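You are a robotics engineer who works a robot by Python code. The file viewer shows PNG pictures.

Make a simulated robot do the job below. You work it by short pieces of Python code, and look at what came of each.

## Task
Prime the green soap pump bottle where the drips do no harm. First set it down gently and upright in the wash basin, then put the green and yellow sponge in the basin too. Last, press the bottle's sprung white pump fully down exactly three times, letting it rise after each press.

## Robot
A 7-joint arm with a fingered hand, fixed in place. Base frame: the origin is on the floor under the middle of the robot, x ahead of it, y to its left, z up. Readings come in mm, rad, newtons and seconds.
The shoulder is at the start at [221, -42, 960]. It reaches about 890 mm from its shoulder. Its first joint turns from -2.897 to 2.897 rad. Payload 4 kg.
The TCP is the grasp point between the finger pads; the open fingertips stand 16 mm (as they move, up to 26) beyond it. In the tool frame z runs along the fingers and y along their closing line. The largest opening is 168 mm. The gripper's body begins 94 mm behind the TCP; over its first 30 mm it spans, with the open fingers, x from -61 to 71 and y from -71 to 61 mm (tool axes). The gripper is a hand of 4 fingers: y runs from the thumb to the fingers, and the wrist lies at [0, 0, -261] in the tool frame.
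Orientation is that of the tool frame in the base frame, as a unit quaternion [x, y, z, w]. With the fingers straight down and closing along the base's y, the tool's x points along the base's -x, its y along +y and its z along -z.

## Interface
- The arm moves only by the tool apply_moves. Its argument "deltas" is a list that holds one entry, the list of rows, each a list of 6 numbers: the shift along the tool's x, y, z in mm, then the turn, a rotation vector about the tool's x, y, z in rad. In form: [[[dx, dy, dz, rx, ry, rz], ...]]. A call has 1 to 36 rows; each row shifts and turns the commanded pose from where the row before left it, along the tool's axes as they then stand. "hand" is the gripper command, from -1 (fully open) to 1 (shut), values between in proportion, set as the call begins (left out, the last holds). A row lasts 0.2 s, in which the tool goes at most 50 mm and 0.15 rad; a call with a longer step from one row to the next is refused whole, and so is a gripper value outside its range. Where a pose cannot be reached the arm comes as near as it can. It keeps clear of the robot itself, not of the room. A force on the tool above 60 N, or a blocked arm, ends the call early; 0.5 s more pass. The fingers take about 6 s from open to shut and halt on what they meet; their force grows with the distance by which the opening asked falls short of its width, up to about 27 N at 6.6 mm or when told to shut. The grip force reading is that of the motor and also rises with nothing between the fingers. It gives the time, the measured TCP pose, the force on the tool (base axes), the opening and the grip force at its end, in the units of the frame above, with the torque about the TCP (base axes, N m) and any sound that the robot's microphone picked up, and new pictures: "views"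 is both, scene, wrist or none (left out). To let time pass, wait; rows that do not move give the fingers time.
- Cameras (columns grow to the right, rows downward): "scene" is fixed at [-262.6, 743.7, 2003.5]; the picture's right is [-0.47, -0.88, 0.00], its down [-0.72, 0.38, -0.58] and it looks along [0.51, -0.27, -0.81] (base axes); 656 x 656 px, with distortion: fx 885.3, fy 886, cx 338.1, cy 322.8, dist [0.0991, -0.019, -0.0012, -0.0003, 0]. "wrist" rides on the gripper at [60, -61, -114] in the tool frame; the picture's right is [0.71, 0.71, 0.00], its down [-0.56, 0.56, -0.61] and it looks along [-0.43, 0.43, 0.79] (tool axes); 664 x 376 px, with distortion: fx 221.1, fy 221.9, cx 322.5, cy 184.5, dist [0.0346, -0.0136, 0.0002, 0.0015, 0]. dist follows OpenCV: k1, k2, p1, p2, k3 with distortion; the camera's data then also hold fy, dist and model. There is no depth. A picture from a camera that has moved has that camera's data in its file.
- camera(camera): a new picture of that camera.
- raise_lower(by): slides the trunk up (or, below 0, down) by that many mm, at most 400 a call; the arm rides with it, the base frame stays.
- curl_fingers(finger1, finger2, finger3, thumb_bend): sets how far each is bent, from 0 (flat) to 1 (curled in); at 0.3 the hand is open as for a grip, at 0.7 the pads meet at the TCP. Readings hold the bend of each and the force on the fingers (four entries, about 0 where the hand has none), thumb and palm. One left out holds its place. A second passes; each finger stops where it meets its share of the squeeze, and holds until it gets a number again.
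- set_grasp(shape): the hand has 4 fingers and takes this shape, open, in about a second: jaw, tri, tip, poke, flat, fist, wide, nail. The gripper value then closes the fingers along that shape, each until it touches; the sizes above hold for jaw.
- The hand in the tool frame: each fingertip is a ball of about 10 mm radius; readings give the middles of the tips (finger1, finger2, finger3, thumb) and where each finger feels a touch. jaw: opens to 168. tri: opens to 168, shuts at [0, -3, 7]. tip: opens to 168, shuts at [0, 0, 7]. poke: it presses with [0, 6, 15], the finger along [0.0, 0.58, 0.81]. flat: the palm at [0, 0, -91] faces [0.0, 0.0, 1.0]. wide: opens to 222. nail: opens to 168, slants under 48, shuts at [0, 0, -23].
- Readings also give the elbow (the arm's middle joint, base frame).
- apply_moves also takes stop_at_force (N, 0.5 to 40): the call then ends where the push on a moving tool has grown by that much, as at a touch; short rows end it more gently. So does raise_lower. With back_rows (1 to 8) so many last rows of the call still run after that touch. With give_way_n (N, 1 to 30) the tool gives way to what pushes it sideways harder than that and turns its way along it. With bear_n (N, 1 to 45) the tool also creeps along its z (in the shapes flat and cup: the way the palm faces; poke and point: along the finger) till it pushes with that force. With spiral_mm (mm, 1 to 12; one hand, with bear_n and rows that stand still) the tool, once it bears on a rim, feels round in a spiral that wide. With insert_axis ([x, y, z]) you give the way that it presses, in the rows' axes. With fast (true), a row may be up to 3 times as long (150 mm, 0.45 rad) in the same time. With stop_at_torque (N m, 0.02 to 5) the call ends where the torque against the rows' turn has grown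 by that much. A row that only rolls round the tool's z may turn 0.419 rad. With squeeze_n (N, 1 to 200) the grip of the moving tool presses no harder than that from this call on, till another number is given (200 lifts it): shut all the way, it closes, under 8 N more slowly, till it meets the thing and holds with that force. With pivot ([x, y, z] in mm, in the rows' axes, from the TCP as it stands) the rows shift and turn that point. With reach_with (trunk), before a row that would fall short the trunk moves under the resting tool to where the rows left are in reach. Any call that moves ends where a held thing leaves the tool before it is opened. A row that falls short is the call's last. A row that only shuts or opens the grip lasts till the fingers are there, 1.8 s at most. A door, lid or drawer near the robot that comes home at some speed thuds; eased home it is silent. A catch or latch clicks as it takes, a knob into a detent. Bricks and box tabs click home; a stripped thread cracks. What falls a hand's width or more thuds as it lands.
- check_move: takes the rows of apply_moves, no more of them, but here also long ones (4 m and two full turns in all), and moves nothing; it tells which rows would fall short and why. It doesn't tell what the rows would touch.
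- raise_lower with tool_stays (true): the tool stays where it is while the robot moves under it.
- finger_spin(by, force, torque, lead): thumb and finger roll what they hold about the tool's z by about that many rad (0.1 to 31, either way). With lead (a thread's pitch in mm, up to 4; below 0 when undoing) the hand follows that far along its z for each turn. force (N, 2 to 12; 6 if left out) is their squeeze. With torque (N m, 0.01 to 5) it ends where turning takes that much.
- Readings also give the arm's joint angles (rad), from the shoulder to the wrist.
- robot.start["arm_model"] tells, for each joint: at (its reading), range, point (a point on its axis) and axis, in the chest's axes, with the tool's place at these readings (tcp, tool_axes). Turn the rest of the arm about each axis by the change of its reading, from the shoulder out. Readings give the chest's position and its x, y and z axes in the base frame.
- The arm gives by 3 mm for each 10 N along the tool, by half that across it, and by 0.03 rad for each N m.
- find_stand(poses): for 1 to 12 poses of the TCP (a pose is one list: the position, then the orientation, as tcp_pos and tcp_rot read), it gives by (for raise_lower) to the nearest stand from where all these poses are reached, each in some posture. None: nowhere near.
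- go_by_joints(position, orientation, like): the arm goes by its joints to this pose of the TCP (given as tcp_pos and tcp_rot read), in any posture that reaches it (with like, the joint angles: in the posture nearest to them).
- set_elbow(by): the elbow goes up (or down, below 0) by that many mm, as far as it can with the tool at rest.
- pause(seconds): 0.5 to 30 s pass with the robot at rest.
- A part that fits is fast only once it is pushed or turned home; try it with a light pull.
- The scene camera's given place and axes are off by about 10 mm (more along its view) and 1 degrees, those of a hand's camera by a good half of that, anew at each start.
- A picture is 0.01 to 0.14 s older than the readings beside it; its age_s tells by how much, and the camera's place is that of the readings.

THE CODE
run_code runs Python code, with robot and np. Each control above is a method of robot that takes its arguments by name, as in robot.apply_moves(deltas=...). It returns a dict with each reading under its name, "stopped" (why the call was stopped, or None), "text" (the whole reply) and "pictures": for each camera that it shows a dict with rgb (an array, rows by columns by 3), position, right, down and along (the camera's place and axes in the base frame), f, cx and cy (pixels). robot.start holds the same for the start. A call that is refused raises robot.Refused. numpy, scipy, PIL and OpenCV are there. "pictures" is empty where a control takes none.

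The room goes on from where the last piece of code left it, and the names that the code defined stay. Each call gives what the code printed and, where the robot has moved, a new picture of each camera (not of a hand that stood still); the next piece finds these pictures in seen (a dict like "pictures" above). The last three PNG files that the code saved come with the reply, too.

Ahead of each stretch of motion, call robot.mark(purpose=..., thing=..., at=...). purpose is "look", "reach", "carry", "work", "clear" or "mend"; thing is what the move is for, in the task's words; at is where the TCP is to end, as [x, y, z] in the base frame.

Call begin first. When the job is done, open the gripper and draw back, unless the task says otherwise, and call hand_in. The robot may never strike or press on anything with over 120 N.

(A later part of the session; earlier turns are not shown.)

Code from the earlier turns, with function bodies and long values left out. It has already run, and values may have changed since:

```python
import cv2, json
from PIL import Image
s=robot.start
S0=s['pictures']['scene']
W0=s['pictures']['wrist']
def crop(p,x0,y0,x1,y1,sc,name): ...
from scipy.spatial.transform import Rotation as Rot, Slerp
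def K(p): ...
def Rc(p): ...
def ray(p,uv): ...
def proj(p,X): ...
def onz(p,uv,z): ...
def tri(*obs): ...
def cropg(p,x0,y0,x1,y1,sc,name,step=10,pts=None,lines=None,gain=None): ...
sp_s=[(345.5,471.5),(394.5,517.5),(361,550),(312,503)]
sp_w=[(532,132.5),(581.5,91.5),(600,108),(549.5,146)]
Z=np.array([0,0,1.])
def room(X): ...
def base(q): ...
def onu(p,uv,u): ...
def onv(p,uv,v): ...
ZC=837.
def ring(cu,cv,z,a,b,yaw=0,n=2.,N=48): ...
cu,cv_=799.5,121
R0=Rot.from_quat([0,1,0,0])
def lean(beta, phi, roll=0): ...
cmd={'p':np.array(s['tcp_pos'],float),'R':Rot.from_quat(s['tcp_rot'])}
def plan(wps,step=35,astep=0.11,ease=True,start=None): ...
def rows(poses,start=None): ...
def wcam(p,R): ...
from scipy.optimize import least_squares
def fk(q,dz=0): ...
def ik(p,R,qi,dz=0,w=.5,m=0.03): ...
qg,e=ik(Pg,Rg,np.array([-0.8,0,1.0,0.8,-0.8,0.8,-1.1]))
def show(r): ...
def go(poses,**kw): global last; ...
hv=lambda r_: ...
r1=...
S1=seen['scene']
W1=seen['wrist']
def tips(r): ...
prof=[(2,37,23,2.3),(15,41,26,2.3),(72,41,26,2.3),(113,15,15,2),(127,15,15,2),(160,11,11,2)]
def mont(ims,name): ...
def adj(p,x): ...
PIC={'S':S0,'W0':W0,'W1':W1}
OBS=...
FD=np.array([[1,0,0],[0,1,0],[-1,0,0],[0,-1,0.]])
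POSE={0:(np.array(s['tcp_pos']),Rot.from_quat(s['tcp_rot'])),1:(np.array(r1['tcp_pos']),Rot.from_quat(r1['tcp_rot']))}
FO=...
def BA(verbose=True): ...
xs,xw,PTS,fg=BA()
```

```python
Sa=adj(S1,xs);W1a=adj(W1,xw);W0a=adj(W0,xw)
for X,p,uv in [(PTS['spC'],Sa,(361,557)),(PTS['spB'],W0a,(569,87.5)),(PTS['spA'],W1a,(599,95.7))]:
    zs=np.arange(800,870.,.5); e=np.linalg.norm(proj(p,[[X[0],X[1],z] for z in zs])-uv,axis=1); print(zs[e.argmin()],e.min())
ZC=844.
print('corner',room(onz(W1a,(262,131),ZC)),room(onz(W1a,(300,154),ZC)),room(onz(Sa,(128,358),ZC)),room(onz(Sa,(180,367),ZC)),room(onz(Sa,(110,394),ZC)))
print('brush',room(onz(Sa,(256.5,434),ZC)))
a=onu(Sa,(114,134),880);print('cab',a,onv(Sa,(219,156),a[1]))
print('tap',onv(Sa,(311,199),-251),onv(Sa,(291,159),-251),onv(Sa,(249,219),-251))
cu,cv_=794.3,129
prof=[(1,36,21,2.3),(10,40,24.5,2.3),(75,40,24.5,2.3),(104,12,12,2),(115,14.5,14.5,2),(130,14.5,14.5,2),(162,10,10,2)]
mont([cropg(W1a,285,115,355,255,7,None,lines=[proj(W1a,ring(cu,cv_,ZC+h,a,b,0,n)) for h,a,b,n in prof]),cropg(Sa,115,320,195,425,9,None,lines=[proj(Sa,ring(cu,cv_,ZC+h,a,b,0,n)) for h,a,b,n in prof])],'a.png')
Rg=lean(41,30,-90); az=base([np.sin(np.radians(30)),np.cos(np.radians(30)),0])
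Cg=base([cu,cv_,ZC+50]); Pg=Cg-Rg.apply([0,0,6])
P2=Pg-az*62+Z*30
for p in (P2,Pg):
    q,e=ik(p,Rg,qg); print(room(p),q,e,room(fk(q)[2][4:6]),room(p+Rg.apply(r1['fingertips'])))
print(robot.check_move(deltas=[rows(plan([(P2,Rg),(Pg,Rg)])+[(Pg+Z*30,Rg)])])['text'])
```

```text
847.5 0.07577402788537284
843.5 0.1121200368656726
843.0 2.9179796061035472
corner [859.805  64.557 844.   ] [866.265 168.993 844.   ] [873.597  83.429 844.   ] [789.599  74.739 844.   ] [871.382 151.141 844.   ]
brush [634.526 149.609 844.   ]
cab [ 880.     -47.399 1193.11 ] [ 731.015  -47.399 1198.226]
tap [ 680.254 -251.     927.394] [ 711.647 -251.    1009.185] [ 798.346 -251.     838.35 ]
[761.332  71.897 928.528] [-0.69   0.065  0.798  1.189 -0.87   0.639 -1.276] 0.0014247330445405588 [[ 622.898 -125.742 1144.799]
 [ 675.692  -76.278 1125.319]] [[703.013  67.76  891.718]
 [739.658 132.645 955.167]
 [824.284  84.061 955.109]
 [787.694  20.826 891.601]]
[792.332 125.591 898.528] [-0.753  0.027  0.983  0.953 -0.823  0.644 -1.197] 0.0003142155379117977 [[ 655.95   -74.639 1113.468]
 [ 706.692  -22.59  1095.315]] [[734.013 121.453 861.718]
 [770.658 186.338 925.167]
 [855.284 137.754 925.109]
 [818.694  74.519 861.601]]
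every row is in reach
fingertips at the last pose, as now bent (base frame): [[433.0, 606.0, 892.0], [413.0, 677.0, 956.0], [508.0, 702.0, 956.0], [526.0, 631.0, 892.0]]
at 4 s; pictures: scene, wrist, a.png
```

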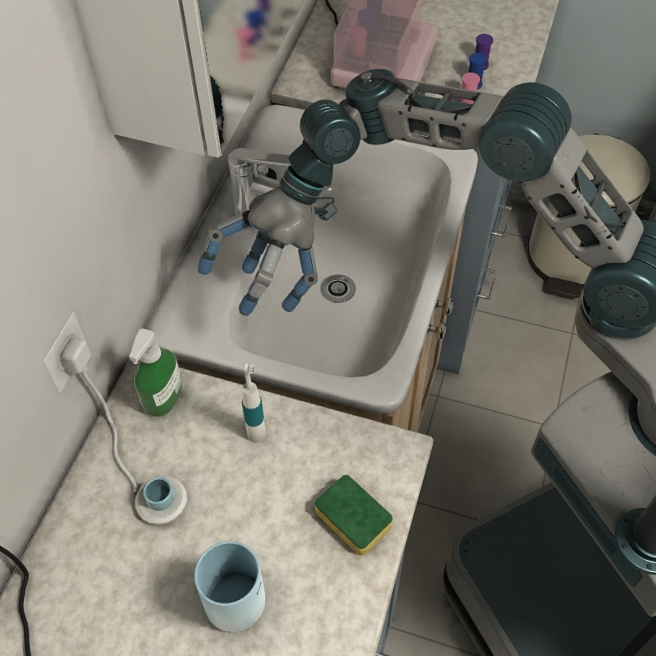

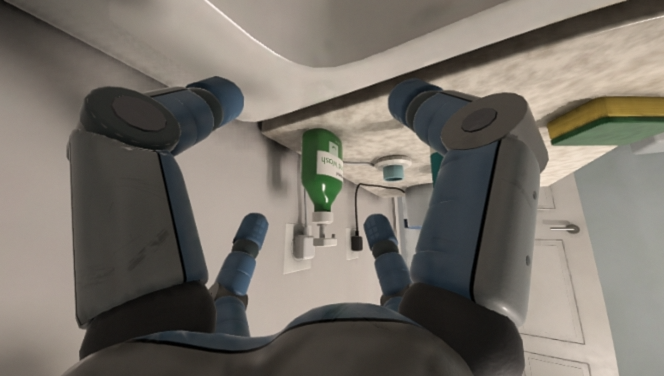

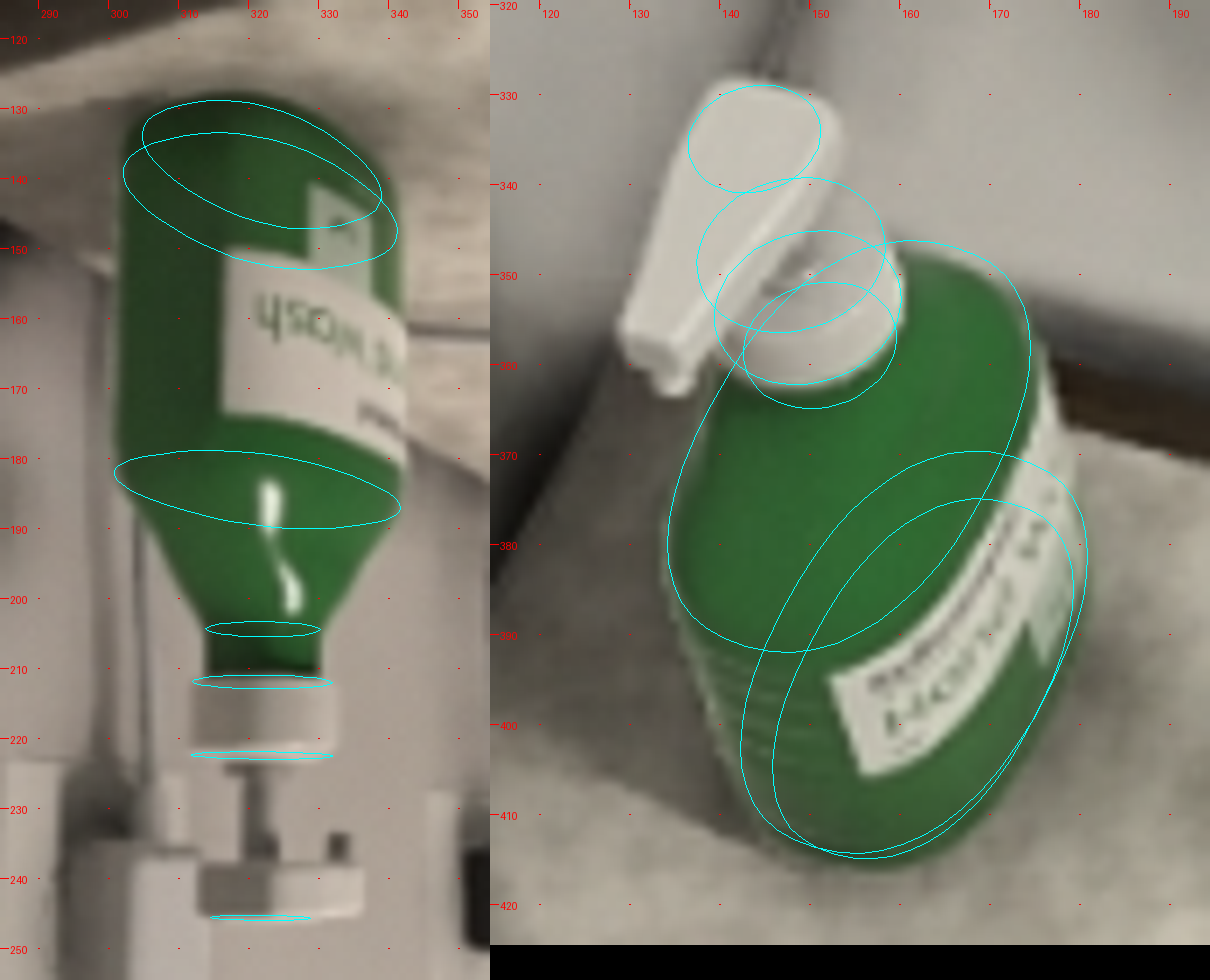

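```python
robot.mark(purpose='reach',thing='green soap pump bottle',at=Pg.tolist())
r2=go(plan([(P2,Rg)],step=25),views='both')
W2=r2['pictures']['wrist'];S2=r2['pictures']['scene']
ZC=843.;cu,cv_=794.5,129.5
prof=[(1,37,22,2.3),(10,40.5,25,2.3),(76,40.5,25,2.3),(105,12,12,2),(116,14.5,14.5,2),(131,14.5,14.5,2),(163,10,10,2)]
W2a=adj(W2,xw)
cropg(W2a,230,70,420,280,5,'a.png',lines=[proj(W2a,ring(cu,cv_,ZC+h,a,b,0,n)) for h,a,b,n in prof],pts=proj(W2a,tips(r2)))
```

```text
stopped None t 5.9 room [760.6  72.6 928.8] cmd [761.3  71.9 928.5] rot err 0.007
time_s: 5.9
tcp_pos: [486.5, 589.2, 928.8]
tcp_rot: [-0.467, 0.813, 0.336, 0.092]
contact_force: [0.4, -0.1, -0.5]
moment: [-0.01, 0.03, 0.0]
width: 119.6
finger_force: 0.1
shape: jaw
bend: [0.42, 0.42, 0.42, 0.42]
finger forces: [0.1, 0.0, 0.1, 0.1, 0.0, 0.0]
fingertips: [[68.8, -0.3, 6.3], [0.1, 69.4, 7.3], [-69.0, 0.5, 7.5], [-0.5, -67.9, 7.5]]
joint angles: [-0.304, -0.464, 0.869, 1.051, -0.794, 0.648, -1.171]
elbow: [382.1, 205.3, 1182.6]
joints allow a turn about the tool's z of: [4.189, -2.443]
trunk travel left (down, up): [-524.0, 66.0]
chest position: [-0.0, 0.0, 1040.3]
chest axes: [[1.0, 0.0, -0.0001], [0.0, 1.0, -0.0001], [0.0001, 0.0001, 1.0]]
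at 6 s; pictures: scene, wrist, a.png
```

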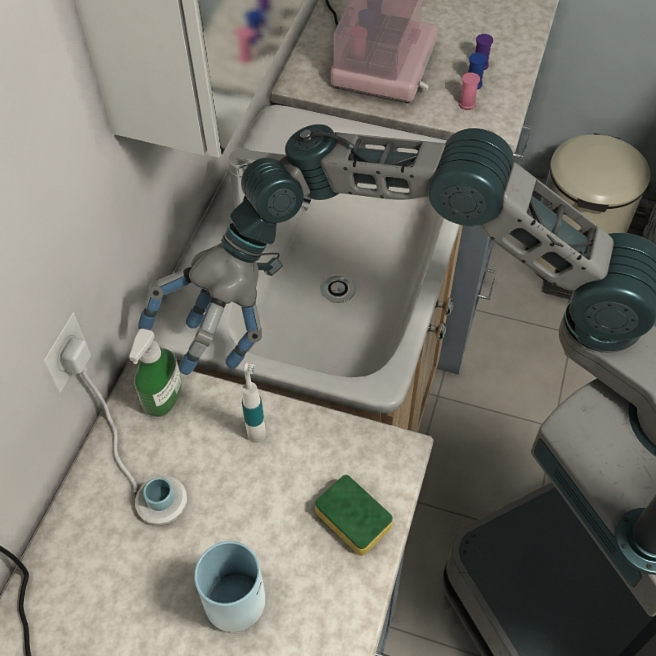

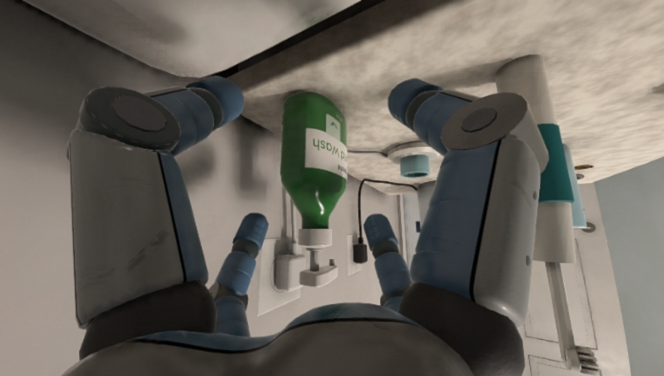

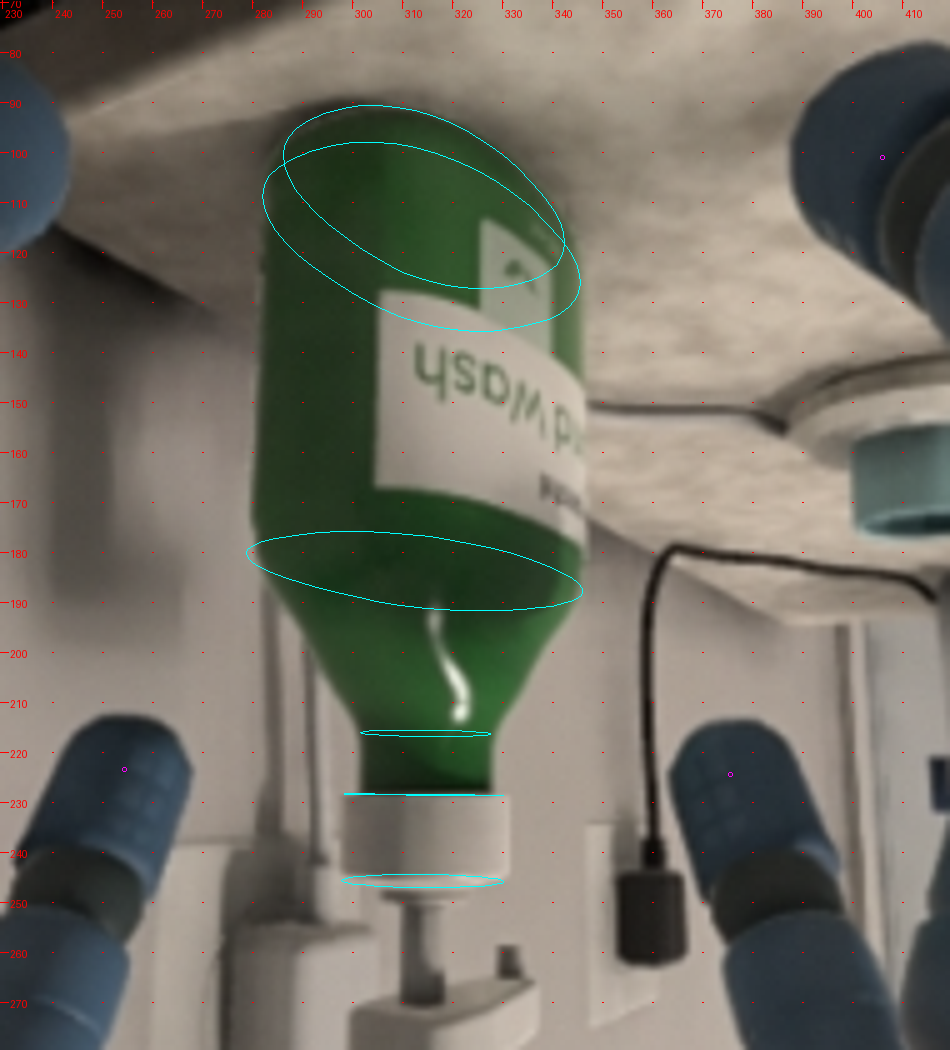

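```python
Cg=base([794.2,129.5,ZC+47]); Pg=Cg-Rg.apply([0,0,6])
robot.mark(purpose='reach',thing='green soap pump bottle',at=Pg.tolist())
r3=go(plan([(Pg,Rg)],step=15),hand=hv(64),views='both')
Image.fromarray(r3['pictures']['wrist']['rgb']).save('a.png')
def still(n): return [(cmd['p'],cmd['R'])]*n
if not r3['stopped'] and np.linalg.norm(r3['contact_force'])<2 and max(r3['finger forces'])<0.6:
    r4=go(still(12),hand=1,squeeze_n=14,views='both')
```

```text
stopped None t 7.7 room [792.2 126.3 895.6] cmd [792.2 126.1 894.5] rot err 0.007
time_s: 7.7
tcp_pos: [470.9, 649.5, 895.6]
tcp_rot: [-0.467, 0.813, 0.336, 0.092]
contact_force: [0.0, -0.8, -1.0]
moment: [-0.02, -0.01, -0.03]
width: 108.1
finger_force: 0.0
shape: jaw
bend: [0.45, 0.45, 0.45, 0.44]
finger forces: [0.0, 0.1, 0.0, 0.0, 0.1, 0.1]
fingertips: [[63.4, 0.1, 7.0], [-0.3, 63.6, 6.2], [-63.7, -0.8, 6.0], [-0.5, -63.2, 6.8]]
joint angles: [-0.471, -0.356, 1.042, 0.845, -0.764, 0.656, -1.126]
elbow: [374.8, 257.4, 1141.9]
joints allow a turn about the tool's z of: [4.189, -2.269]
trunk travel left (down, up): [-524.0, 66.0]
chest position: [-0.1, 0.1, 1040.3]
chest axes: [[1.0, 0.0, 0.0], [0.0, 1.0, -0.0002], [0.0, 0.0002, 1.0]]
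stopped None t 12.4 room [792.1 126.4 895.2] cmd [792.2 126.1 894.5] rot err 0.009
time_s: 12.4
tcp_pos: [470.7, 649.5, 895.2]
tcp_rot: [-0.468, 0.813, 0.335, 0.093]
contact_force: [0.1, -0.6, 0.3]
mean force: [0.13, 0.0, -0.01]
moment: [-0.07, 0.0, 0.02]
width: 71.5
finger_force: 14.0
shape: jaw
bend: [0.58, 0.51, 0.57, 0.5]
finger forces: [11.2, 10.9, 12.3, 0.0, 10.3, 0.0]
fingertips: [[33.6, 0.3, 6.0], [0.0, 48.4, 5.7], [-35.9, 0.7, 6.8], [0.5, -48.2, 5.5]]
touch: [[27.9, -1.7, 8.9], [-2.2, 42.5, 3.6], [-30.3, 2.1, 4.1], [1.8, -42.8, 7.4]]
joint angles: [-0.469, -0.36, 1.042, 0.846, -0.761, 0.656, -1.127]
elbow: [371.3, 256.7, 1144.0]
joints allow a turn about the tool's z of: [4.189, -2.269]
trunk travel left (down, up): [-524.0, 66.0]
chest position: [-0.0, 0.1, 1040.3]
chest axes: [[1.0, 0.0, 0.0], [0.0, 1.0, -0.0002], [0.0, 0.0002, 1.0]]
at 12 s; pictures: scene, wrist, a.png
```

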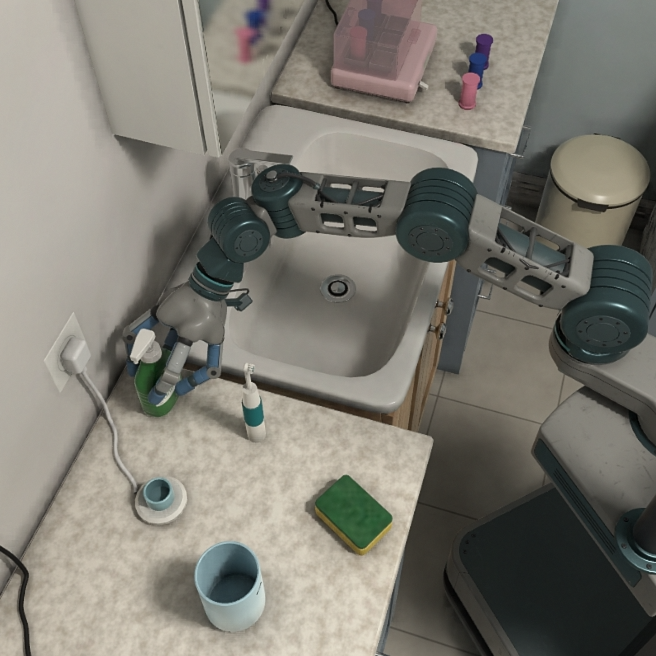

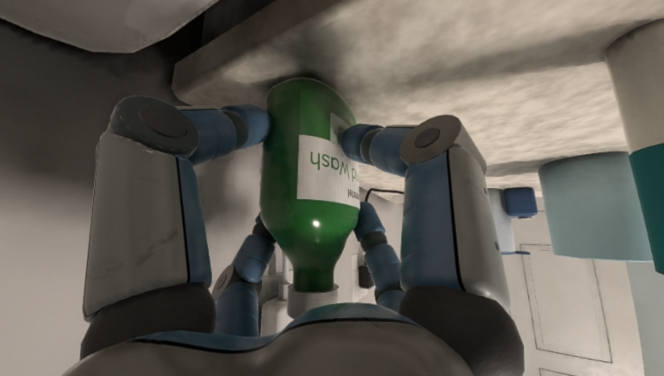

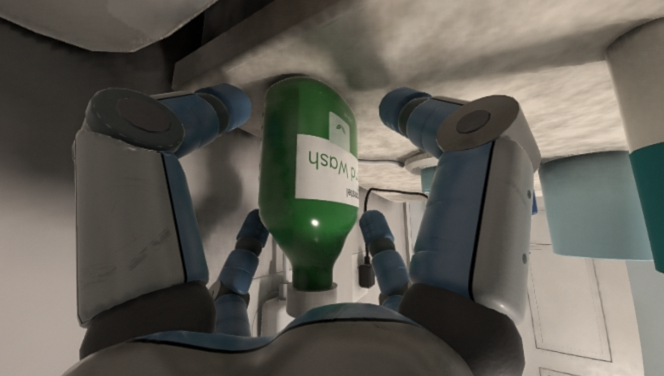

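```python
print('rim S',[room(onz(Sa,uv,839)).round().tolist() for uv in [(228,330),(260,238),(300,155),(330,132),(400,144),(450,185),(425,280),(395,350),(350,376),(290,364)]])
print('rim W',[room(onz(W0a,uv,839)).round().tolist() for uv in [(324,117.5),(324,212),(219,170),(427,168)]])
print('floor W',[room(onz(W0a,uv,708)).round().tolist() for uv in [(324,128),(324,180),(252,155),(397,155)]])
print('floor S',[room(onz(Sa,uv,708)).round().tolist() for uv in [(275,290),(330,189),(370,195),(390,280)]])
def ortho(p,z,u0,u1,v0,v1,sc=1.5):
    vv,uu=np.meshgrid(np.arange(v1,v0,-1/sc),np.arange(u1,u0,-1/sc))
    uv=proj(p,base(np.c_[uu.ravel(),vv.ravel(),np.full(uu.size,z)])).astype(np.float32)
    return cv2.remap(p['rgb'],uv[:,0].reshape(uu.shape),uv[:,1].reshape(uu.shape),cv2.INTER_CUBIC)
g=lambda a,lo,hi:np.clip((a.astype(float)-lo)*255/(hi-lo),0,255).astype(np.uint8)
Image.fromarray(np.vstack([g(ortho(W0a,704,480,800,-560,60),100,190),g(ortho(adj(S0,xs),704,480,800,-560,60),100,190)])).save('a.png')
Rp=lean(41,40,-90)
Cp=base([630,-160,703+47]); Pp=Cp-Rp.apply([0,0,6])
wps=[(Pg+Z*25-az*5,Rg),(base([755,55,935]),Rg),(base([675,-70,925]),lean(41,36,-90)),(base([633,-150,865]),Rp),(Pp+Z*35,Rp)]
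pl=plan(wps,step=25); q=np.array(r4['joint angles'])
for p,R in pl:
    q,e=ik(p,R,q); print(room(p).round(),'cam',room(p+R.apply([60,-61,-124])).round(),'body',room(p+R.apply([0,0,-120])).round(),'wrist',room(p+R.apply([0,0,-261])).round(),q.round(2),round(e,1))
print(robot.check_move(deltas=[rows(pl+[(Pp-Z*10,Rp)])])['text'])
```

```text
rim S [[746.0, -16.0, 839.0], [764.0, -215.0, 839.0], [763.0, -428.0, 839.0], [728.0, -504.0, 839.0], [592.0, -512.0, 839.0], [478.0, -437.0, 839.0], [467.0, -211.0, 839.0], [478.0, -60.0, 839.0], [532.0, 8.0, 839.0], [629.0, 15.0, 839.0]]
rim W [[470.0, -255.0, 839.0], [761.0, -248.0, 839.0], [613.0, -520.0, 839.0], [599.0, 11.0, 839.0]]
floor W [[553.0, -252.0, 708.0], [740.0, -247.0, 708.0], [646.0, -474.0, 708.0], [639.0, -21.0, 708.0]]
floor S [[742.0, -207.0, 708.0], [722.0, -482.0, 708.0], [641.0, -490.0, 708.0], [545.0, -294.0, 708.0]]
[792. 125. 902.] cam [719.  -1. 940.] body [752.  57. 993.] wrist [ 706.  -23. 1099.] [-0.48 -0.34  1.04  0.82 -0.79  0.67 -1.11] 0.0
[790. 122. 919.] cam [718.  -5. 956.] body [ 751.   54. 1009.] wrist [ 704.  -26. 1116.] [-0.48 -0.32  1.02  0.81 -0.82  0.7  -1.07] 0.0
[783. 108. 932.] cam [711. -18. 969.] body [ 744.   40. 1022.] wrist [ 697.  -40. 1129.] [-0.45 -0.34  0.97  0.85 -0.84  0.71 -1.07] 0.0
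[772.  86. 936.] cam [699. -41. 973.] body [ 732.   18. 1026.] wrist [ 686.  -62. 1133.] [-0.38 -0.39  0.91  0.95 -0.84  0.69 -1.11] 0.0
[758.  61. 935.] cam [686. -66. 973.] body [ 719.   -8. 1026.] wrist [ 672.  -88. 1132.] [-0.3  -0.44  0.86  1.05 -0.83  0.66 -1.16] 0.0
[744.  36. 934.] cam [670. -89. 972.] body [ 704.  -31. 1025.] wrist [ 657. -111. 1131.] [-0.23 -0.49  0.8   1.15 -0.81  0.63 -1.21] 0.0
[731.  15. 934.] cam [ 654. -110.  972.] body [ 689.  -52. 1025.] wrist [ 641. -131. 1131.] [-0.16 -0.53  0.75  1.24 -0.8   0.6  -1.25] 0.0
[717.  -6. 934.] cam [ 639. -129.  972.] body [ 675.  -72. 1025.] wrist [ 625. -150. 1131.] [-0.11 -0.56  0.71  1.33 -0.79  0.58 -1.29] 0.0
[704. -25. 933.] cam [ 624. -146.  971.] body [ 661.  -90. 1024.] wrist [ 609. -167. 1130.] [-0.06 -0.58  0.67  1.4  -0.78  0.56 -1.32] 0.0
[692. -44. 931.] cam [ 609. -164.  969.] body [ 647. -108. 1022.] wrist [ 594. -184. 1128.] [-0.01 -0.6   0.63  1.47 -0.77  0.54 -1.35] 0.0
[679. -63. 927.] cam [ 595. -182.  965.] body [ 633. -127. 1018.] wrist [ 580. -202. 1124.] [ 0.04 -0.61  0.61  1.53 -0.77  0.52 -1.38] 0.0
[667. -83. 920.] cam [ 581. -201.  958.] body [ 620. -146. 1011.] wrist [ 565. -221. 1117.] [ 0.08 -0.62  0.59  1.58 -0.76  0.5  -1.42] 0.0
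[ 656. -104.  910.] cam [ 568. -220.  948.] body [ 608. -166. 1001.] wrist [ 552. -240. 1107.] [ 0.13 -0.63  0.59  1.62 -0.76  0.48 -1.47] 0.0
[ 646. -123.  897.] cam [ 556. -238.  935.] body [ 597. -185.  988.] wrist [ 540. -257. 1094.] [ 0.17 -0.63  0.6   1.66 -0.76  0.45 -1.52] 0.0
[ 638. -140.  881.] cam [ 546. -253.  918.] body [ 588. -201.  971.] wrist [ 530. -272. 1078.] [ 0.2  -0.63  0.62  1.69 -0.75  0.42 -1.56] 0.0
[ 632. -152.  862.] cam [ 539. -264.  899.] body [ 582. -212.  952.] wrist [ 522. -283. 1059.] [ 0.22 -0.63  0.66  1.71 -0.74  0.38 -1.61] 0.0
[ 629. -158.  839.] cam [ 536. -271.  877.] body [ 579. -219.  930.] wrist [ 519. -290. 1036.] [ 0.23 -0.63  0.71  1.72 -0.73  0.35 -1.66] 0.0
[ 628. -162.  815.] cam [ 535. -274.  852.] body [ 577. -222.  905.] wrist [ 518. -293. 1012.] [ 0.24 -0.63  0.77  1.71 -0.72  0.31 -1.7 ] 0.0
[ 628. -163.  797.] cam [ 534. -275.  835.] body [ 577. -223.  888.] wrist [ 517. -294.  994.] [ 0.24 -0.62  0.82  1.71 -0.71  0.28 -1.73] 0.0
[ 627. -163.  790.] cam [ 534. -275.  827.] body [ 577. -223.  880.] wrist [ 517. -294.  987.] [ 0.23 -0.62  0.84  1.7  -0.71  0.27 -1.74] 0.0
every row is in reach
fingertips at the last pose, as now bent (base frame): [[536.0, 312.0, 725.0], [521.0, 356.0, 764.0], [582.0, 355.0, 757.0], [595.0, 309.0, 718.0]]
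at 12 s; pictures: scene, wrist, a.png
```

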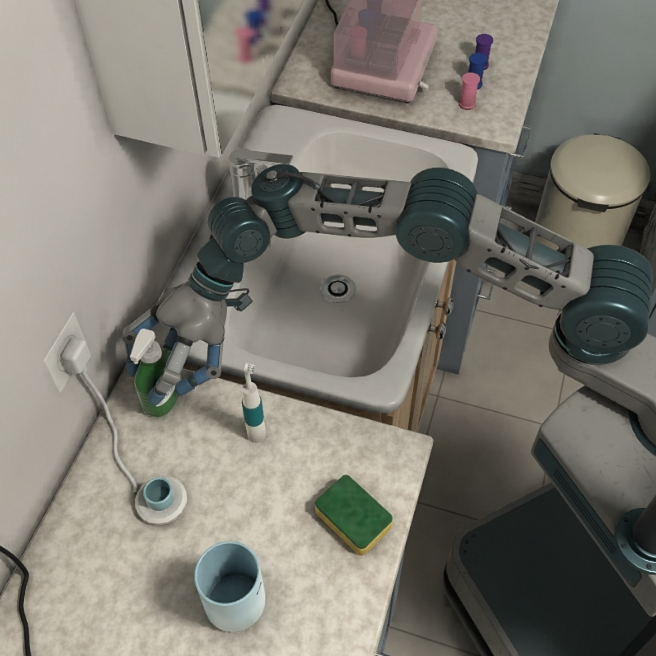

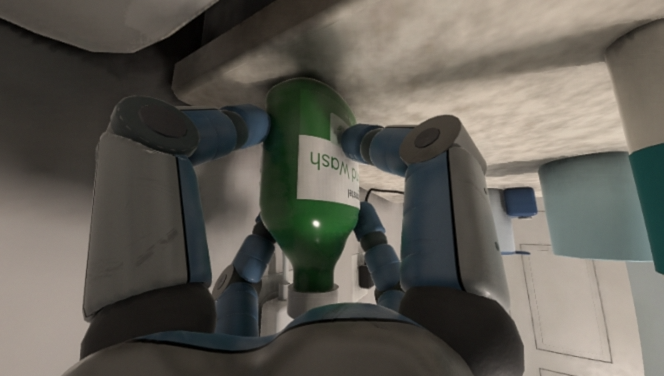

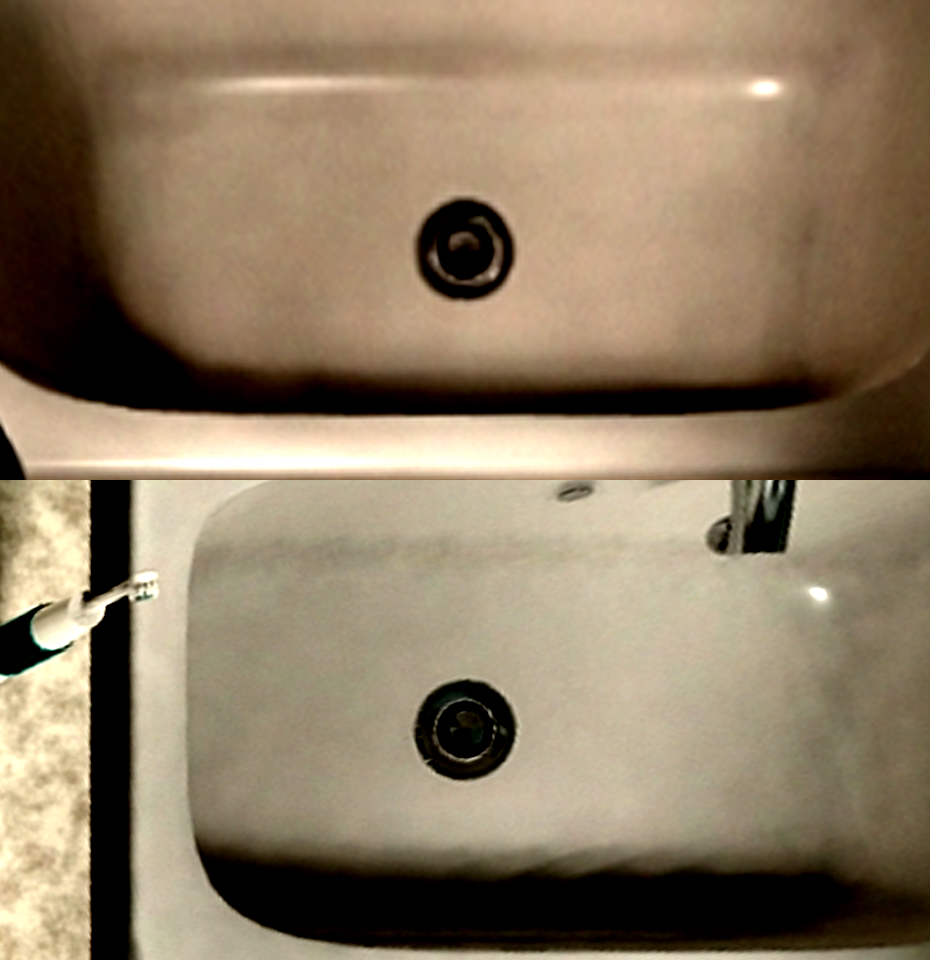

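```python
Rp=lean(41,35,-90)
Cp=base([628,-150,703+47]); Pp=Cp-Rp.apply([0,0,6])
wps=[(Pg+Z*22-az*3,Rg),(base([757,57,932]),Rg),(base([678,-62,925]),lean(41,33,-90)),(base([632,-142,868]),Rp),(Pp+Z*30,Rp)]
pl=plan(wps,step=22)
robot.mark(purpose='carry',thing='green soap pump bottle',at=Pp.tolist())
r5=go(pl+[pl[-1]]*3,views='both')
```

```text
stopped None t 17.9 room [ 624.7 -151.8  785.8] cmd [ 625.7 -153.2  784.5] rot err 0.002
time_s: 17.9
tcp_pos: [549.1, 334.4, 785.8]
tcp_rot: [-0.432, 0.831, 0.334, 0.106]
contact_force: [-0.2, -0.2, -2.6]
mean force: [0.01, -0.07, -2.47]
moment: [-0.02, 0.02, -0.02]
width: 71.7
finger_force: 13.1
shape: jaw
bend: [0.58, 0.51, 0.57, 0.5]
finger forces: [10.0, 12.3, 13.2, 0.0, 9.1, 0.1]
fingertips: [[33.7, 0.2, 7.1], [0.0, 48.4, 5.7], [-36.0, 0.2, 6.2], [0.5, -48.2, 5.5]]
touch: [[27.5, -1.9, 8.7], [-2.4, 42.6, 3.7], [-30.5, 2.1, 4.1], [1.4, -43.2, 8.5]]
joint angles: [0.22, -0.611, 0.88, 1.653, -0.742, 0.321, -1.791]
elbow: [430.4, 50.4, 1176.9]
joints allow a turn about the tool's z of: [5.061, -1.396]
trunk travel left (down, up): [-524.0, 66.0]
chest position: [0.1, 0.1, 1040.3]
chest axes: [[1.0, 0.0, -0.0002], [0.0, 1.0, -0.0002], [0.0002, 0.0002, 1.0]]
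at 18 s; pictures: scene, wrist
```

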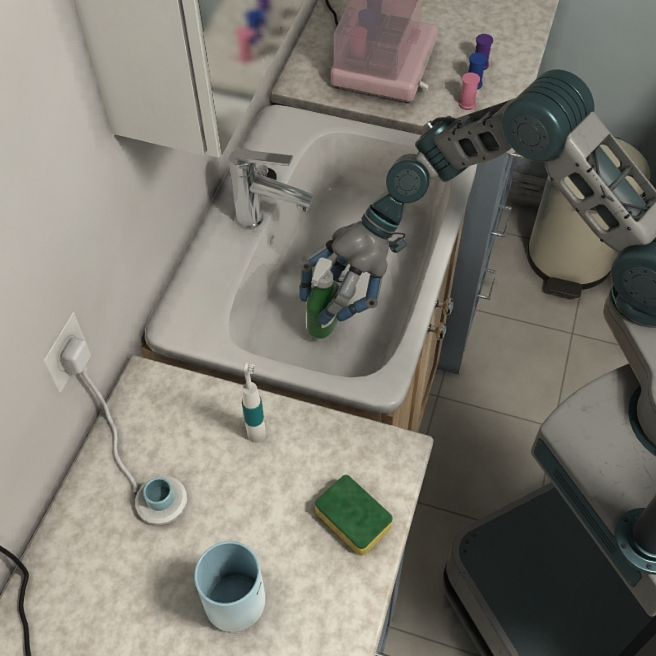

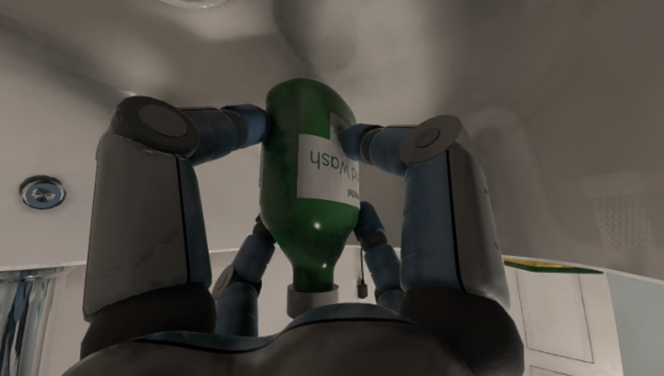

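```python
def line(d,steps):
    return [(cmd['p']+np.array(d)*x,cmd['R']) for x in np.cumsum(steps)]
robot.mark(purpose='carry',thing='green soap pump bottle',at=Pp.tolist())
r6=go(line(-Z,[3,4,4,4,3]+[2]*16),stop_at_force=2.0,views='both')
```

```text
stopped stopped in row 12: the force on the tool changed by as much as was asked; the commanded pose now lies on the row's line, as far along as the tool got t 20.8 room [ 625.9 -152.1  755.2] cmd [ 625.9 -152.1  755.2] rot err 0.0
time_s: 20.8
tcp_pos: [550.1, 335.0, 755.2]
tcp_rot: [-0.433, 0.831, 0.334, 0.106]
contact_force: [0.0, 0.0, -2.4]
moment: [-0.02, 0.01, 0.01]
width: 71.5
finger_force: 14.1
shape: jaw
bend: [0.58, 0.51, 0.57, 0.5]
finger forces: [10.2, 12.6, 13.2, 0.0, 9.2, 0.0]
fingertips: [[33.7, 0.2, 7.1], [0.0, 48.4, 5.7], [-36.0, 0.2, 6.2], [0.5, -48.2, 5.5]]
touch: [[28.0, -2.3, 9.2], [-1.2, 42.9, 2.8], [-30.0, 1.8, 3.8], [2.3, -42.7, 8.4]]
joint angles: [0.213, -0.602, 0.958, 1.627, -0.73, 0.283, -1.829]
elbow: [440.0, 54.4, 1162.0]
joints allow a turn about the tool's z of: [5.061, -1.396]
trunk travel left (down, up): [-524.0, 66.0]
chest position: [0.1, 0.1, 1040.2]
chest axes: [[1.0, 0.0, -0.0002], [0.0, 1.0, -0.0002], [0.0002, 0.0002, 1.0]]
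stopped in row 12: the force on the tool changed by as much as was asked; the commanded pose now lies on the row's line, as far along as the tool got
at 21 s; pictures: scene, wrist
```

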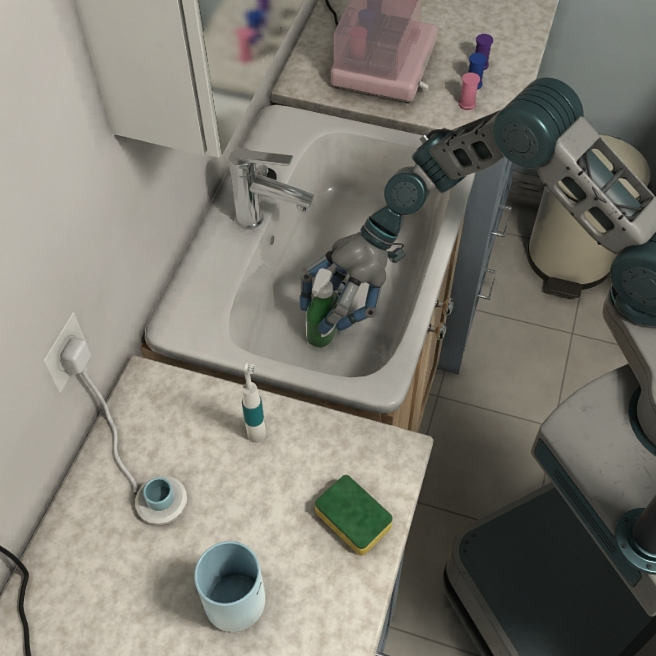

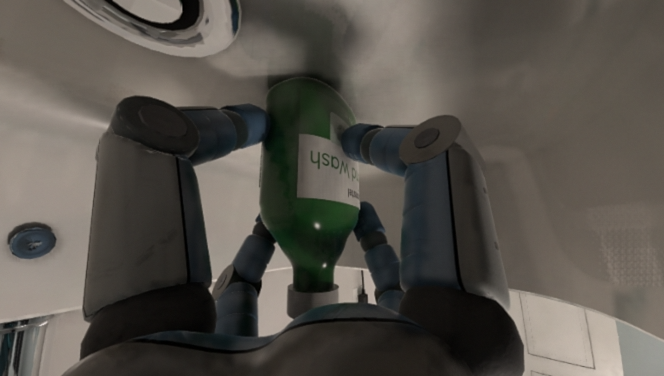

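```python
r7=go(line(-Z,[1.0,0,0,0]))
if r7['mean force'][2]>-1.2:
    robot.mark(purpose='clear',thing='green soap pump bottle',at=cmd['p'].tolist())
    r8=go(still(3),hand=hv(66),views='both')
```

```text
stopped None t 22.1 room [ 626. -152.  755.] cmd [ 625.9 -152.1  754.2] rot err 0.002
time_s: 22.1
tcp_pos: [550.1, 335.2, 755.0]
tcp_rot: [-0.433, 0.831, 0.333, 0.106]
contact_force: [-0.2, 0.1, 0.5]
mean force: [-0.1, 0.01, -0.07]
moment: [-0.06, -0.03, -0.02]
width: 71.5
finger_force: 14.2
shape: jaw
bend: [0.58, 0.51, 0.57, 0.5]
finger forces: [11.2, 12.6, 13.6, 0.0, 9.4, 0.1]
fingertips: [[33.7, 0.2, 7.1], [0.0, 48.4, 5.7], [-36.0, 0.2, 6.2], [0.5, -48.2, 5.5]]
touch: [[28.0, -2.4, 9.2], [-2.3, 43.3, 2.7], [-29.8, 1.7, 3.7], [1.9, -42.9, 8.2]]
joint angles: [0.211, -0.602, 0.96, 1.625, -0.728, 0.283, -1.829]
elbow: [441.3, 54.9, 1159.9]
joints allow a turn about the tool's z of: [5.061, -1.396]
trunk travel left (down, up): [-524.0, 66.0]
chest position: [-0.0, 0.0, 1040.3]
chest axes: [[1.0, 0.0, -0.0001], [0.0, 1.0, -0.0001], [0.0001, 0.0001, 1.0]]
stopped None t 23.6 room [ 625.8 -153.9  755.5] cmd [ 625.9 -152.1  754.2] rot err 0.002
time_s: 23.6
tcp_pos: [551.3, 333.7, 755.5]
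tcp_rot: [-0.432, 0.831, 0.334, 0.106]
contact_force: [-0.4, 0.0, -0.1]
mean force: [-0.18, 0.05, 0.16]
moment: [0.0, 0.0, 0.01]
width: 111.6
finger_force: 0.0
shape: jaw
bend: [0.43, 0.43, 0.43, 0.44]
finger forces: [0.0, 0.0, 0.0, 0.1, 0.0, 0.0]
fingertips: [[66.3, -0.1, 7.3], [-0.2, 66.6, 5.9], [-65.1, 0.3, 6.7], [0.1, -65.1, 6.4]]
joint angles: [0.211, -0.6, 0.963, 1.623, -0.73, 0.279, -1.831]
elbow: [439.9, 53.6, 1162.7]
joints allow a turn about the tool's z of: [5.061, -1.396]
trunk travel left (down, up): [-524.0, 66.0]
chest position: [-0.0, 0.0, 1040.3]
chest axes: [[1.0, 0.0, -0.0001], [0.0, 1.0, -0.0001], [0.0001, 0.0001, 1.0]]
at 24 s; pictures: scene, wrist
```

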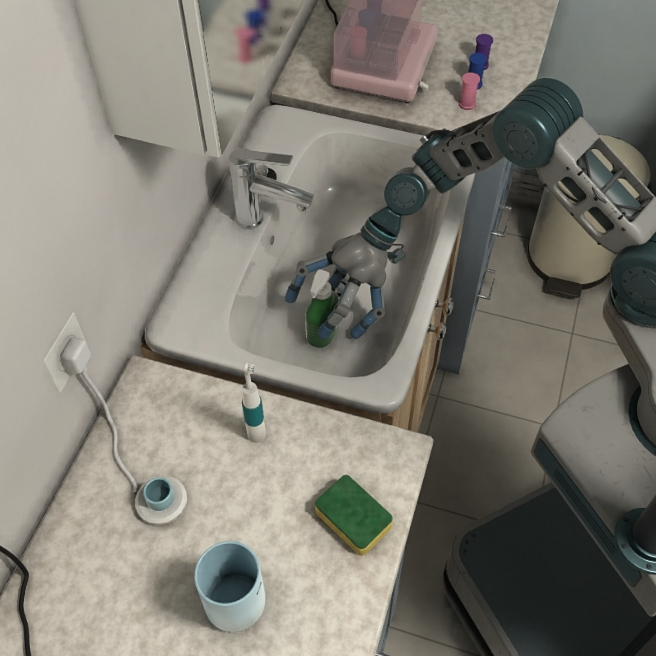

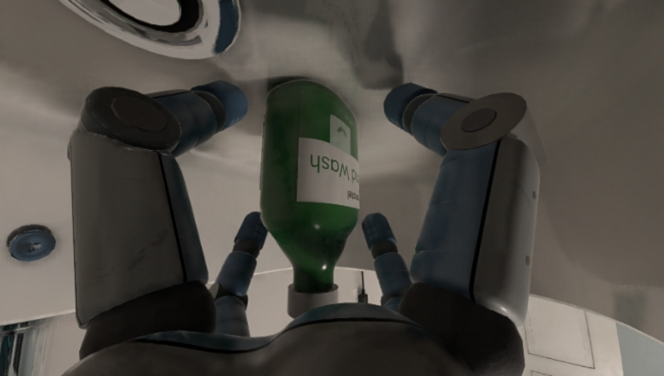

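```python
def down(yaz):
    # fingers straight down, tool +y at room azimuth yaz
    return Rot.from_rotvec(Z*np.radians(yaz-45))*R0
spc=np.mean([PTS['sp'+k] for k in 'ABCD'],0); Rs=down(152)
Ps=np.r_[spc[:2],864.]
Pb=cmd['p']+Rp.apply([0,0,-115])
plA=plan([(Pb,Rp)],step=22)
sl=Slerp([0,1],Rot.concatenate([Rp,Rs]))
wps=[(base([545,-215,915]),sl(.12)),(base([500,-100,968]),sl(.45)),(base([464,140,965]),sl(.92)),(Ps+Z*50,Rs)]
plB=plan(wps,step=36,start=(Pb,Rp)); q=np.array(r8['joint angles'])
for p,R in plA+plB:
    q,e=ik(p,R,q); T=room(p+R.apply(FD*75+Z*7)); print(room(p).round(),'cam',room(p+R.apply([60,-61,-124])).round(),'tipz',T[:,2].min().round(),'dhead',np.linalg.norm(T-[628,-150,860],axis=1).min().round(),q.round(2),round(e,1))
ck=robot.check_move(deltas=[rows(plA+plB+[(Ps,Rs)])])['text'];print(ck)
```

```text
[ 624. -155.  759.] cam [ 541. -275.  796.] tipz 718.0 dhead 97.0 [ 0.22 -0.6   0.95  1.63 -0.73  0.29 -1.83] 0.0
[ 619. -162.  769.] cam [ 536. -282.  806.] tipz 729.0 dhead 86.0 [ 0.23 -0.6   0.92  1.65 -0.74  0.31 -1.83] 0.0
[ 611. -173.  783.] cam [ 528. -293.  821.] tipz 743.0 dhead 73.0 [ 0.26 -0.6   0.88  1.67 -0.76  0.34 -1.83] 0.0
[ 604. -183.  798.] cam [ 521. -303.  835.] tipz 757.0 dhead 62.0 [ 0.28 -0.6   0.84  1.68 -0.77  0.37 -1.83] 0.0
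[ 597. -193.  812.] cam [ 514. -313.  850.] tipz 772.0 dhead 56.0 [ 0.3  -0.59  0.8   1.69 -0.79  0.41 -1.82] 0.0
[ 590. -204.  827.] cam [ 507. -324.  864.] tipz 786.0 dhead 57.0 [ 0.32 -0.58  0.76  1.7  -0.81  0.45 -1.81] 0.0
[ 585. -211.  837.] cam [ 502. -331.  874.] tipz 797.0 dhead 61.0 [ 0.33 -0.58  0.74  1.7  -0.83  0.47 -1.81] 0.0
[ 583. -214.  841.] cam [ 499. -334.  878.] tipz 801.0 dhead 63.0 [ 0.34 -0.58  0.73  1.7  -0.83  0.48 -1.8 ] 0.0
[ 578. -216.  851.] cam [ 496. -336.  890.] tipz 811.0 dhead 65.0 [ 0.35 -0.58  0.7   1.7  -0.84  0.51 -1.8 ] 0.0
[ 566. -219.  875.] cam [ 489. -341.  918.] tipz 836.0 dhead 74.0 [ 0.36 -0.59  0.62  1.71 -0.85  0.58 -1.79] 0.0
[ 550. -218.  906.] cam [ 478. -342.  953.] tipz 867.0 dhead 92.0 [ 0.38 -0.6   0.52  1.73 -0.88  0.67 -1.77] 0.0
[ 536. -204.  930.] cam [ 472. -330.  985.] tipz 892.0 dhead 105.0 [ 0.38 -0.64  0.42  1.75 -0.87  0.75 -1.76] 0.0
[ 523. -178.  947.] cam [ 470. -304. 1010.] tipz 910.0 dhead 118.0 [ 0.36 -0.71  0.32  1.79 -0.83  0.81 -1.76] 0.0
[ 511. -144.  958.] cam [ 468. -269. 1030.] tipz 924.0 dhead 118.0 [ 0.32 -0.79  0.23  1.84 -0.76  0.85 -1.77] 0.0
[ 501. -106.  967.] cam [ 468. -229. 1047.] tipz 935.0 dhead 119.0 [ 0.27 -0.87  0.15  1.88 -0.68  0.9  -1.76] 0.0
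[493. -67. 974.] cam [ 468. -188. 1061.] tipz 945.0 dhead 131.0 [ 0.21 -0.95  0.09  1.9  -0.6   0.94 -1.74] 0.0
[485. -30. 979.] cam [ 468. -148. 1072.] tipz 953.0 dhead 152.0 [ 0.13 -1.02  0.06  1.9  -0.52  0.98 -1.72] 0.0
[479.   6. 983.] cam [ 470. -108. 1081.] tipz 959.0 dhead 178.0 [ 0.05 -1.07  0.04  1.89 -0.44  1.03 -1.71] 0.0
[474.  41. 983.] cam [ 472.  -68. 1088.] tipz 962.0 dhead 205.0 [-0.04 -1.12  0.05  1.86 -0.35  1.07 -1.71] 0.0
[470.  75. 981.] cam [ 475.  -29. 1091.] tipz 963.0 dhead 232.0 [-0.12 -1.16  0.08  1.83 -0.27  1.11 -1.72] 0.0
[467. 108. 975.] cam [ 479.   11. 1090.] tipz 961.0 dhead 259.0 [-0.21 -1.19  0.13  1.78 -0.18  1.14 -1.74] 0.0
[464. 140. 965.] cam [ 483.   50. 1084.] tipz 954.0 dhead 287.0 [-0.3  -1.2   0.19  1.73 -0.09  1.17 -1.78] 0.0
[462. 171. 951.] cam [ 483.   84. 1071.] tipz 941.0 dhead 312.0 [-0.36 -1.2   0.26  1.7  -0.06  1.16 -1.77] 0.0
[461. 202. 933.] cam [ 484.  118. 1056.] tipz 925.0 dhead 338.0 [-0.43 -1.2   0.33  1.65 -0.03  1.14 -1.76] 0.0
[460. 224. 920.] cam [ 485.  141. 1043.] tipz 912.0 dhead 357.0 [-0.48 -1.19  0.39  1.62 -0.01  1.13 -1.76] 0.0
[459. 233. 914.] cam [ 485.  151. 1038.] tipz 907.0 dhead 365.0 [-0.5  -1.18  0.41  1.6  -0.    1.13 -1.76] 0.0
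every row is in reach
fingertips at the last pose, as now bent (base frame): [[180.0, 426.0, 859.0], [98.0, 469.0, 860.0], [141.0, 552.0, 859.0], [223.0, 508.0, 860.0]]
at 24 s; pictures: scene, wrist
```

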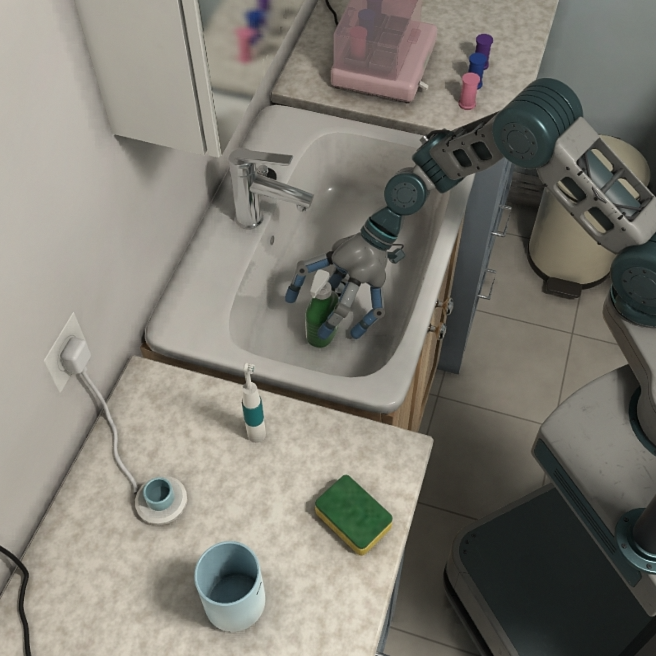

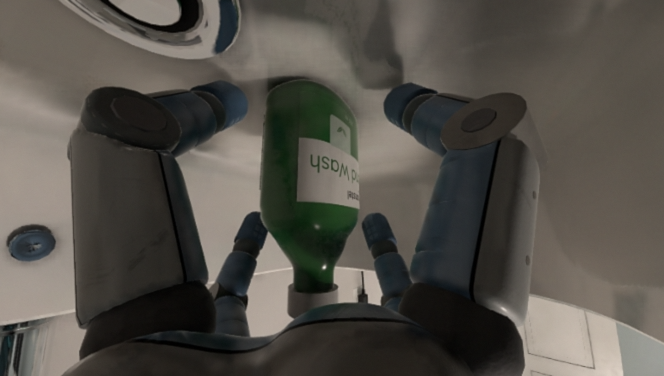

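```python
Pb=cmd['p']+Rp.apply([0,0,-100])+Z*18
robot.mark(purpose='clear',thing='green soap pump bottle',at=Pb.tolist())
r9=go(plan([(Pb,Rp)],step=22),views='both')
W9=r9['pictures']['wrist'];S9=r9['pictures']['scene']
cropg(W9,240,30,400,230,5,'a.png')
if not r9['stopped']:
    wps=[(base([552,-205,920]),sl(.12)),(base([503,-95,966]),sl(.45)),(base([464,140,960]),sl(.92)),(Ps+Z*50,Rs)]
    robot.mark(purpose='reach',thing='green and yellow sponge',at=Ps.tolist())
    r10=go(plan(wps,step=36),hand=hv(73),views='both')
    W10=r10['pictures']['wrist'];W10a=adj(W10,xw)
    cropg(W10a,190,40,450,260,4,'b.png',lines=[proj(W10a,[PTS['sp'+k] for k in 'ABCDA'])],pts=proj(W10a,tips(r10)-Z*50))
```

```text
stopped None t 25.6 room [ 589.9 -207.2  848.8] cmd [ 588.2 -205.8  847.7] rot err 0.002
time_s: 25.6
tcp_pos: [563.6, 270.6, 848.8]
tcp_rot: [-0.432, 0.831, 0.334, 0.106]
contact_force: [0.3, 0.1, -0.3]
moment: [0.03, -0.01, -0.01]
width: 111.5
finger_force: 0.1
shape: jaw
bend: [0.43, 0.43, 0.43, 0.44]
finger forces: [0.1, 0.1, 0.0, 0.0, 0.0, 0.0]
fingertips: [[66.3, -0.1, 7.3], [-0.2, 66.6, 5.9], [-65.1, 0.3, 6.7], [0.1, -65.1, 6.4]]
joint angles: [0.323, -0.576, 0.712, 1.693, -0.833, 0.487, -1.777]
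elbow: [411.4, -2.3, 1214.5]
joints allow a turn about the tool's z of: [4.887, -2.094]
trunk travel left (down, up): [-524.0, 66.0]
chest position: [-0.0, -0.1, 1040.3]
chest axes: [[1.0, 0.0, -0.0001], [0.0, 1.0, 0.0], [0.0001, 0.0, 1.0]]
stopped None t 29.6 room [459.2 231.8 915.8] cmd [459.4 232.9 914. ] rot err 0.006
time_s: 29.6
tcp_pos: [160.8, 488.6, 915.8]
tcp_rot: [0.802, -0.597, 0.001, 0.001]
contact_force: [0.1, -0.5, 0.1]
moment: [0.03, -0.03, 0.01]
width: 124.7
finger_force: 0.2
shape: jaw
bend: [0.4, 0.4, 0.4, 0.4]
finger forces: [0.0, 0.1, 0.0, 0.0, 0.0, 0.0]
fingertips: [[72.3, -0.3, 7.0], [-0.2, 72.0, 6.3], [-72.9, 0.5, 7.1], [1.0, -72.7, 5.6]]
joint angles: [-0.524, -1.154, 0.396, 1.623, 0.0, 1.126, -1.759]
elbow: [191.5, 219.4, 1270.3]
joints allow a turn about the tool's z of: [4.887, -1.222]
trunk travel left (down, up): [-524.0, 66.0]
chest position: [-0.0, 0.0, 1040.3]
chest axes: [[1.0, 0.0, -0.0001], [0.0, 1.0, 0.0], [0.0001, 0.0, 1.0]]
at 30 s; pictures: scene, wrist, a.png, b.png
```

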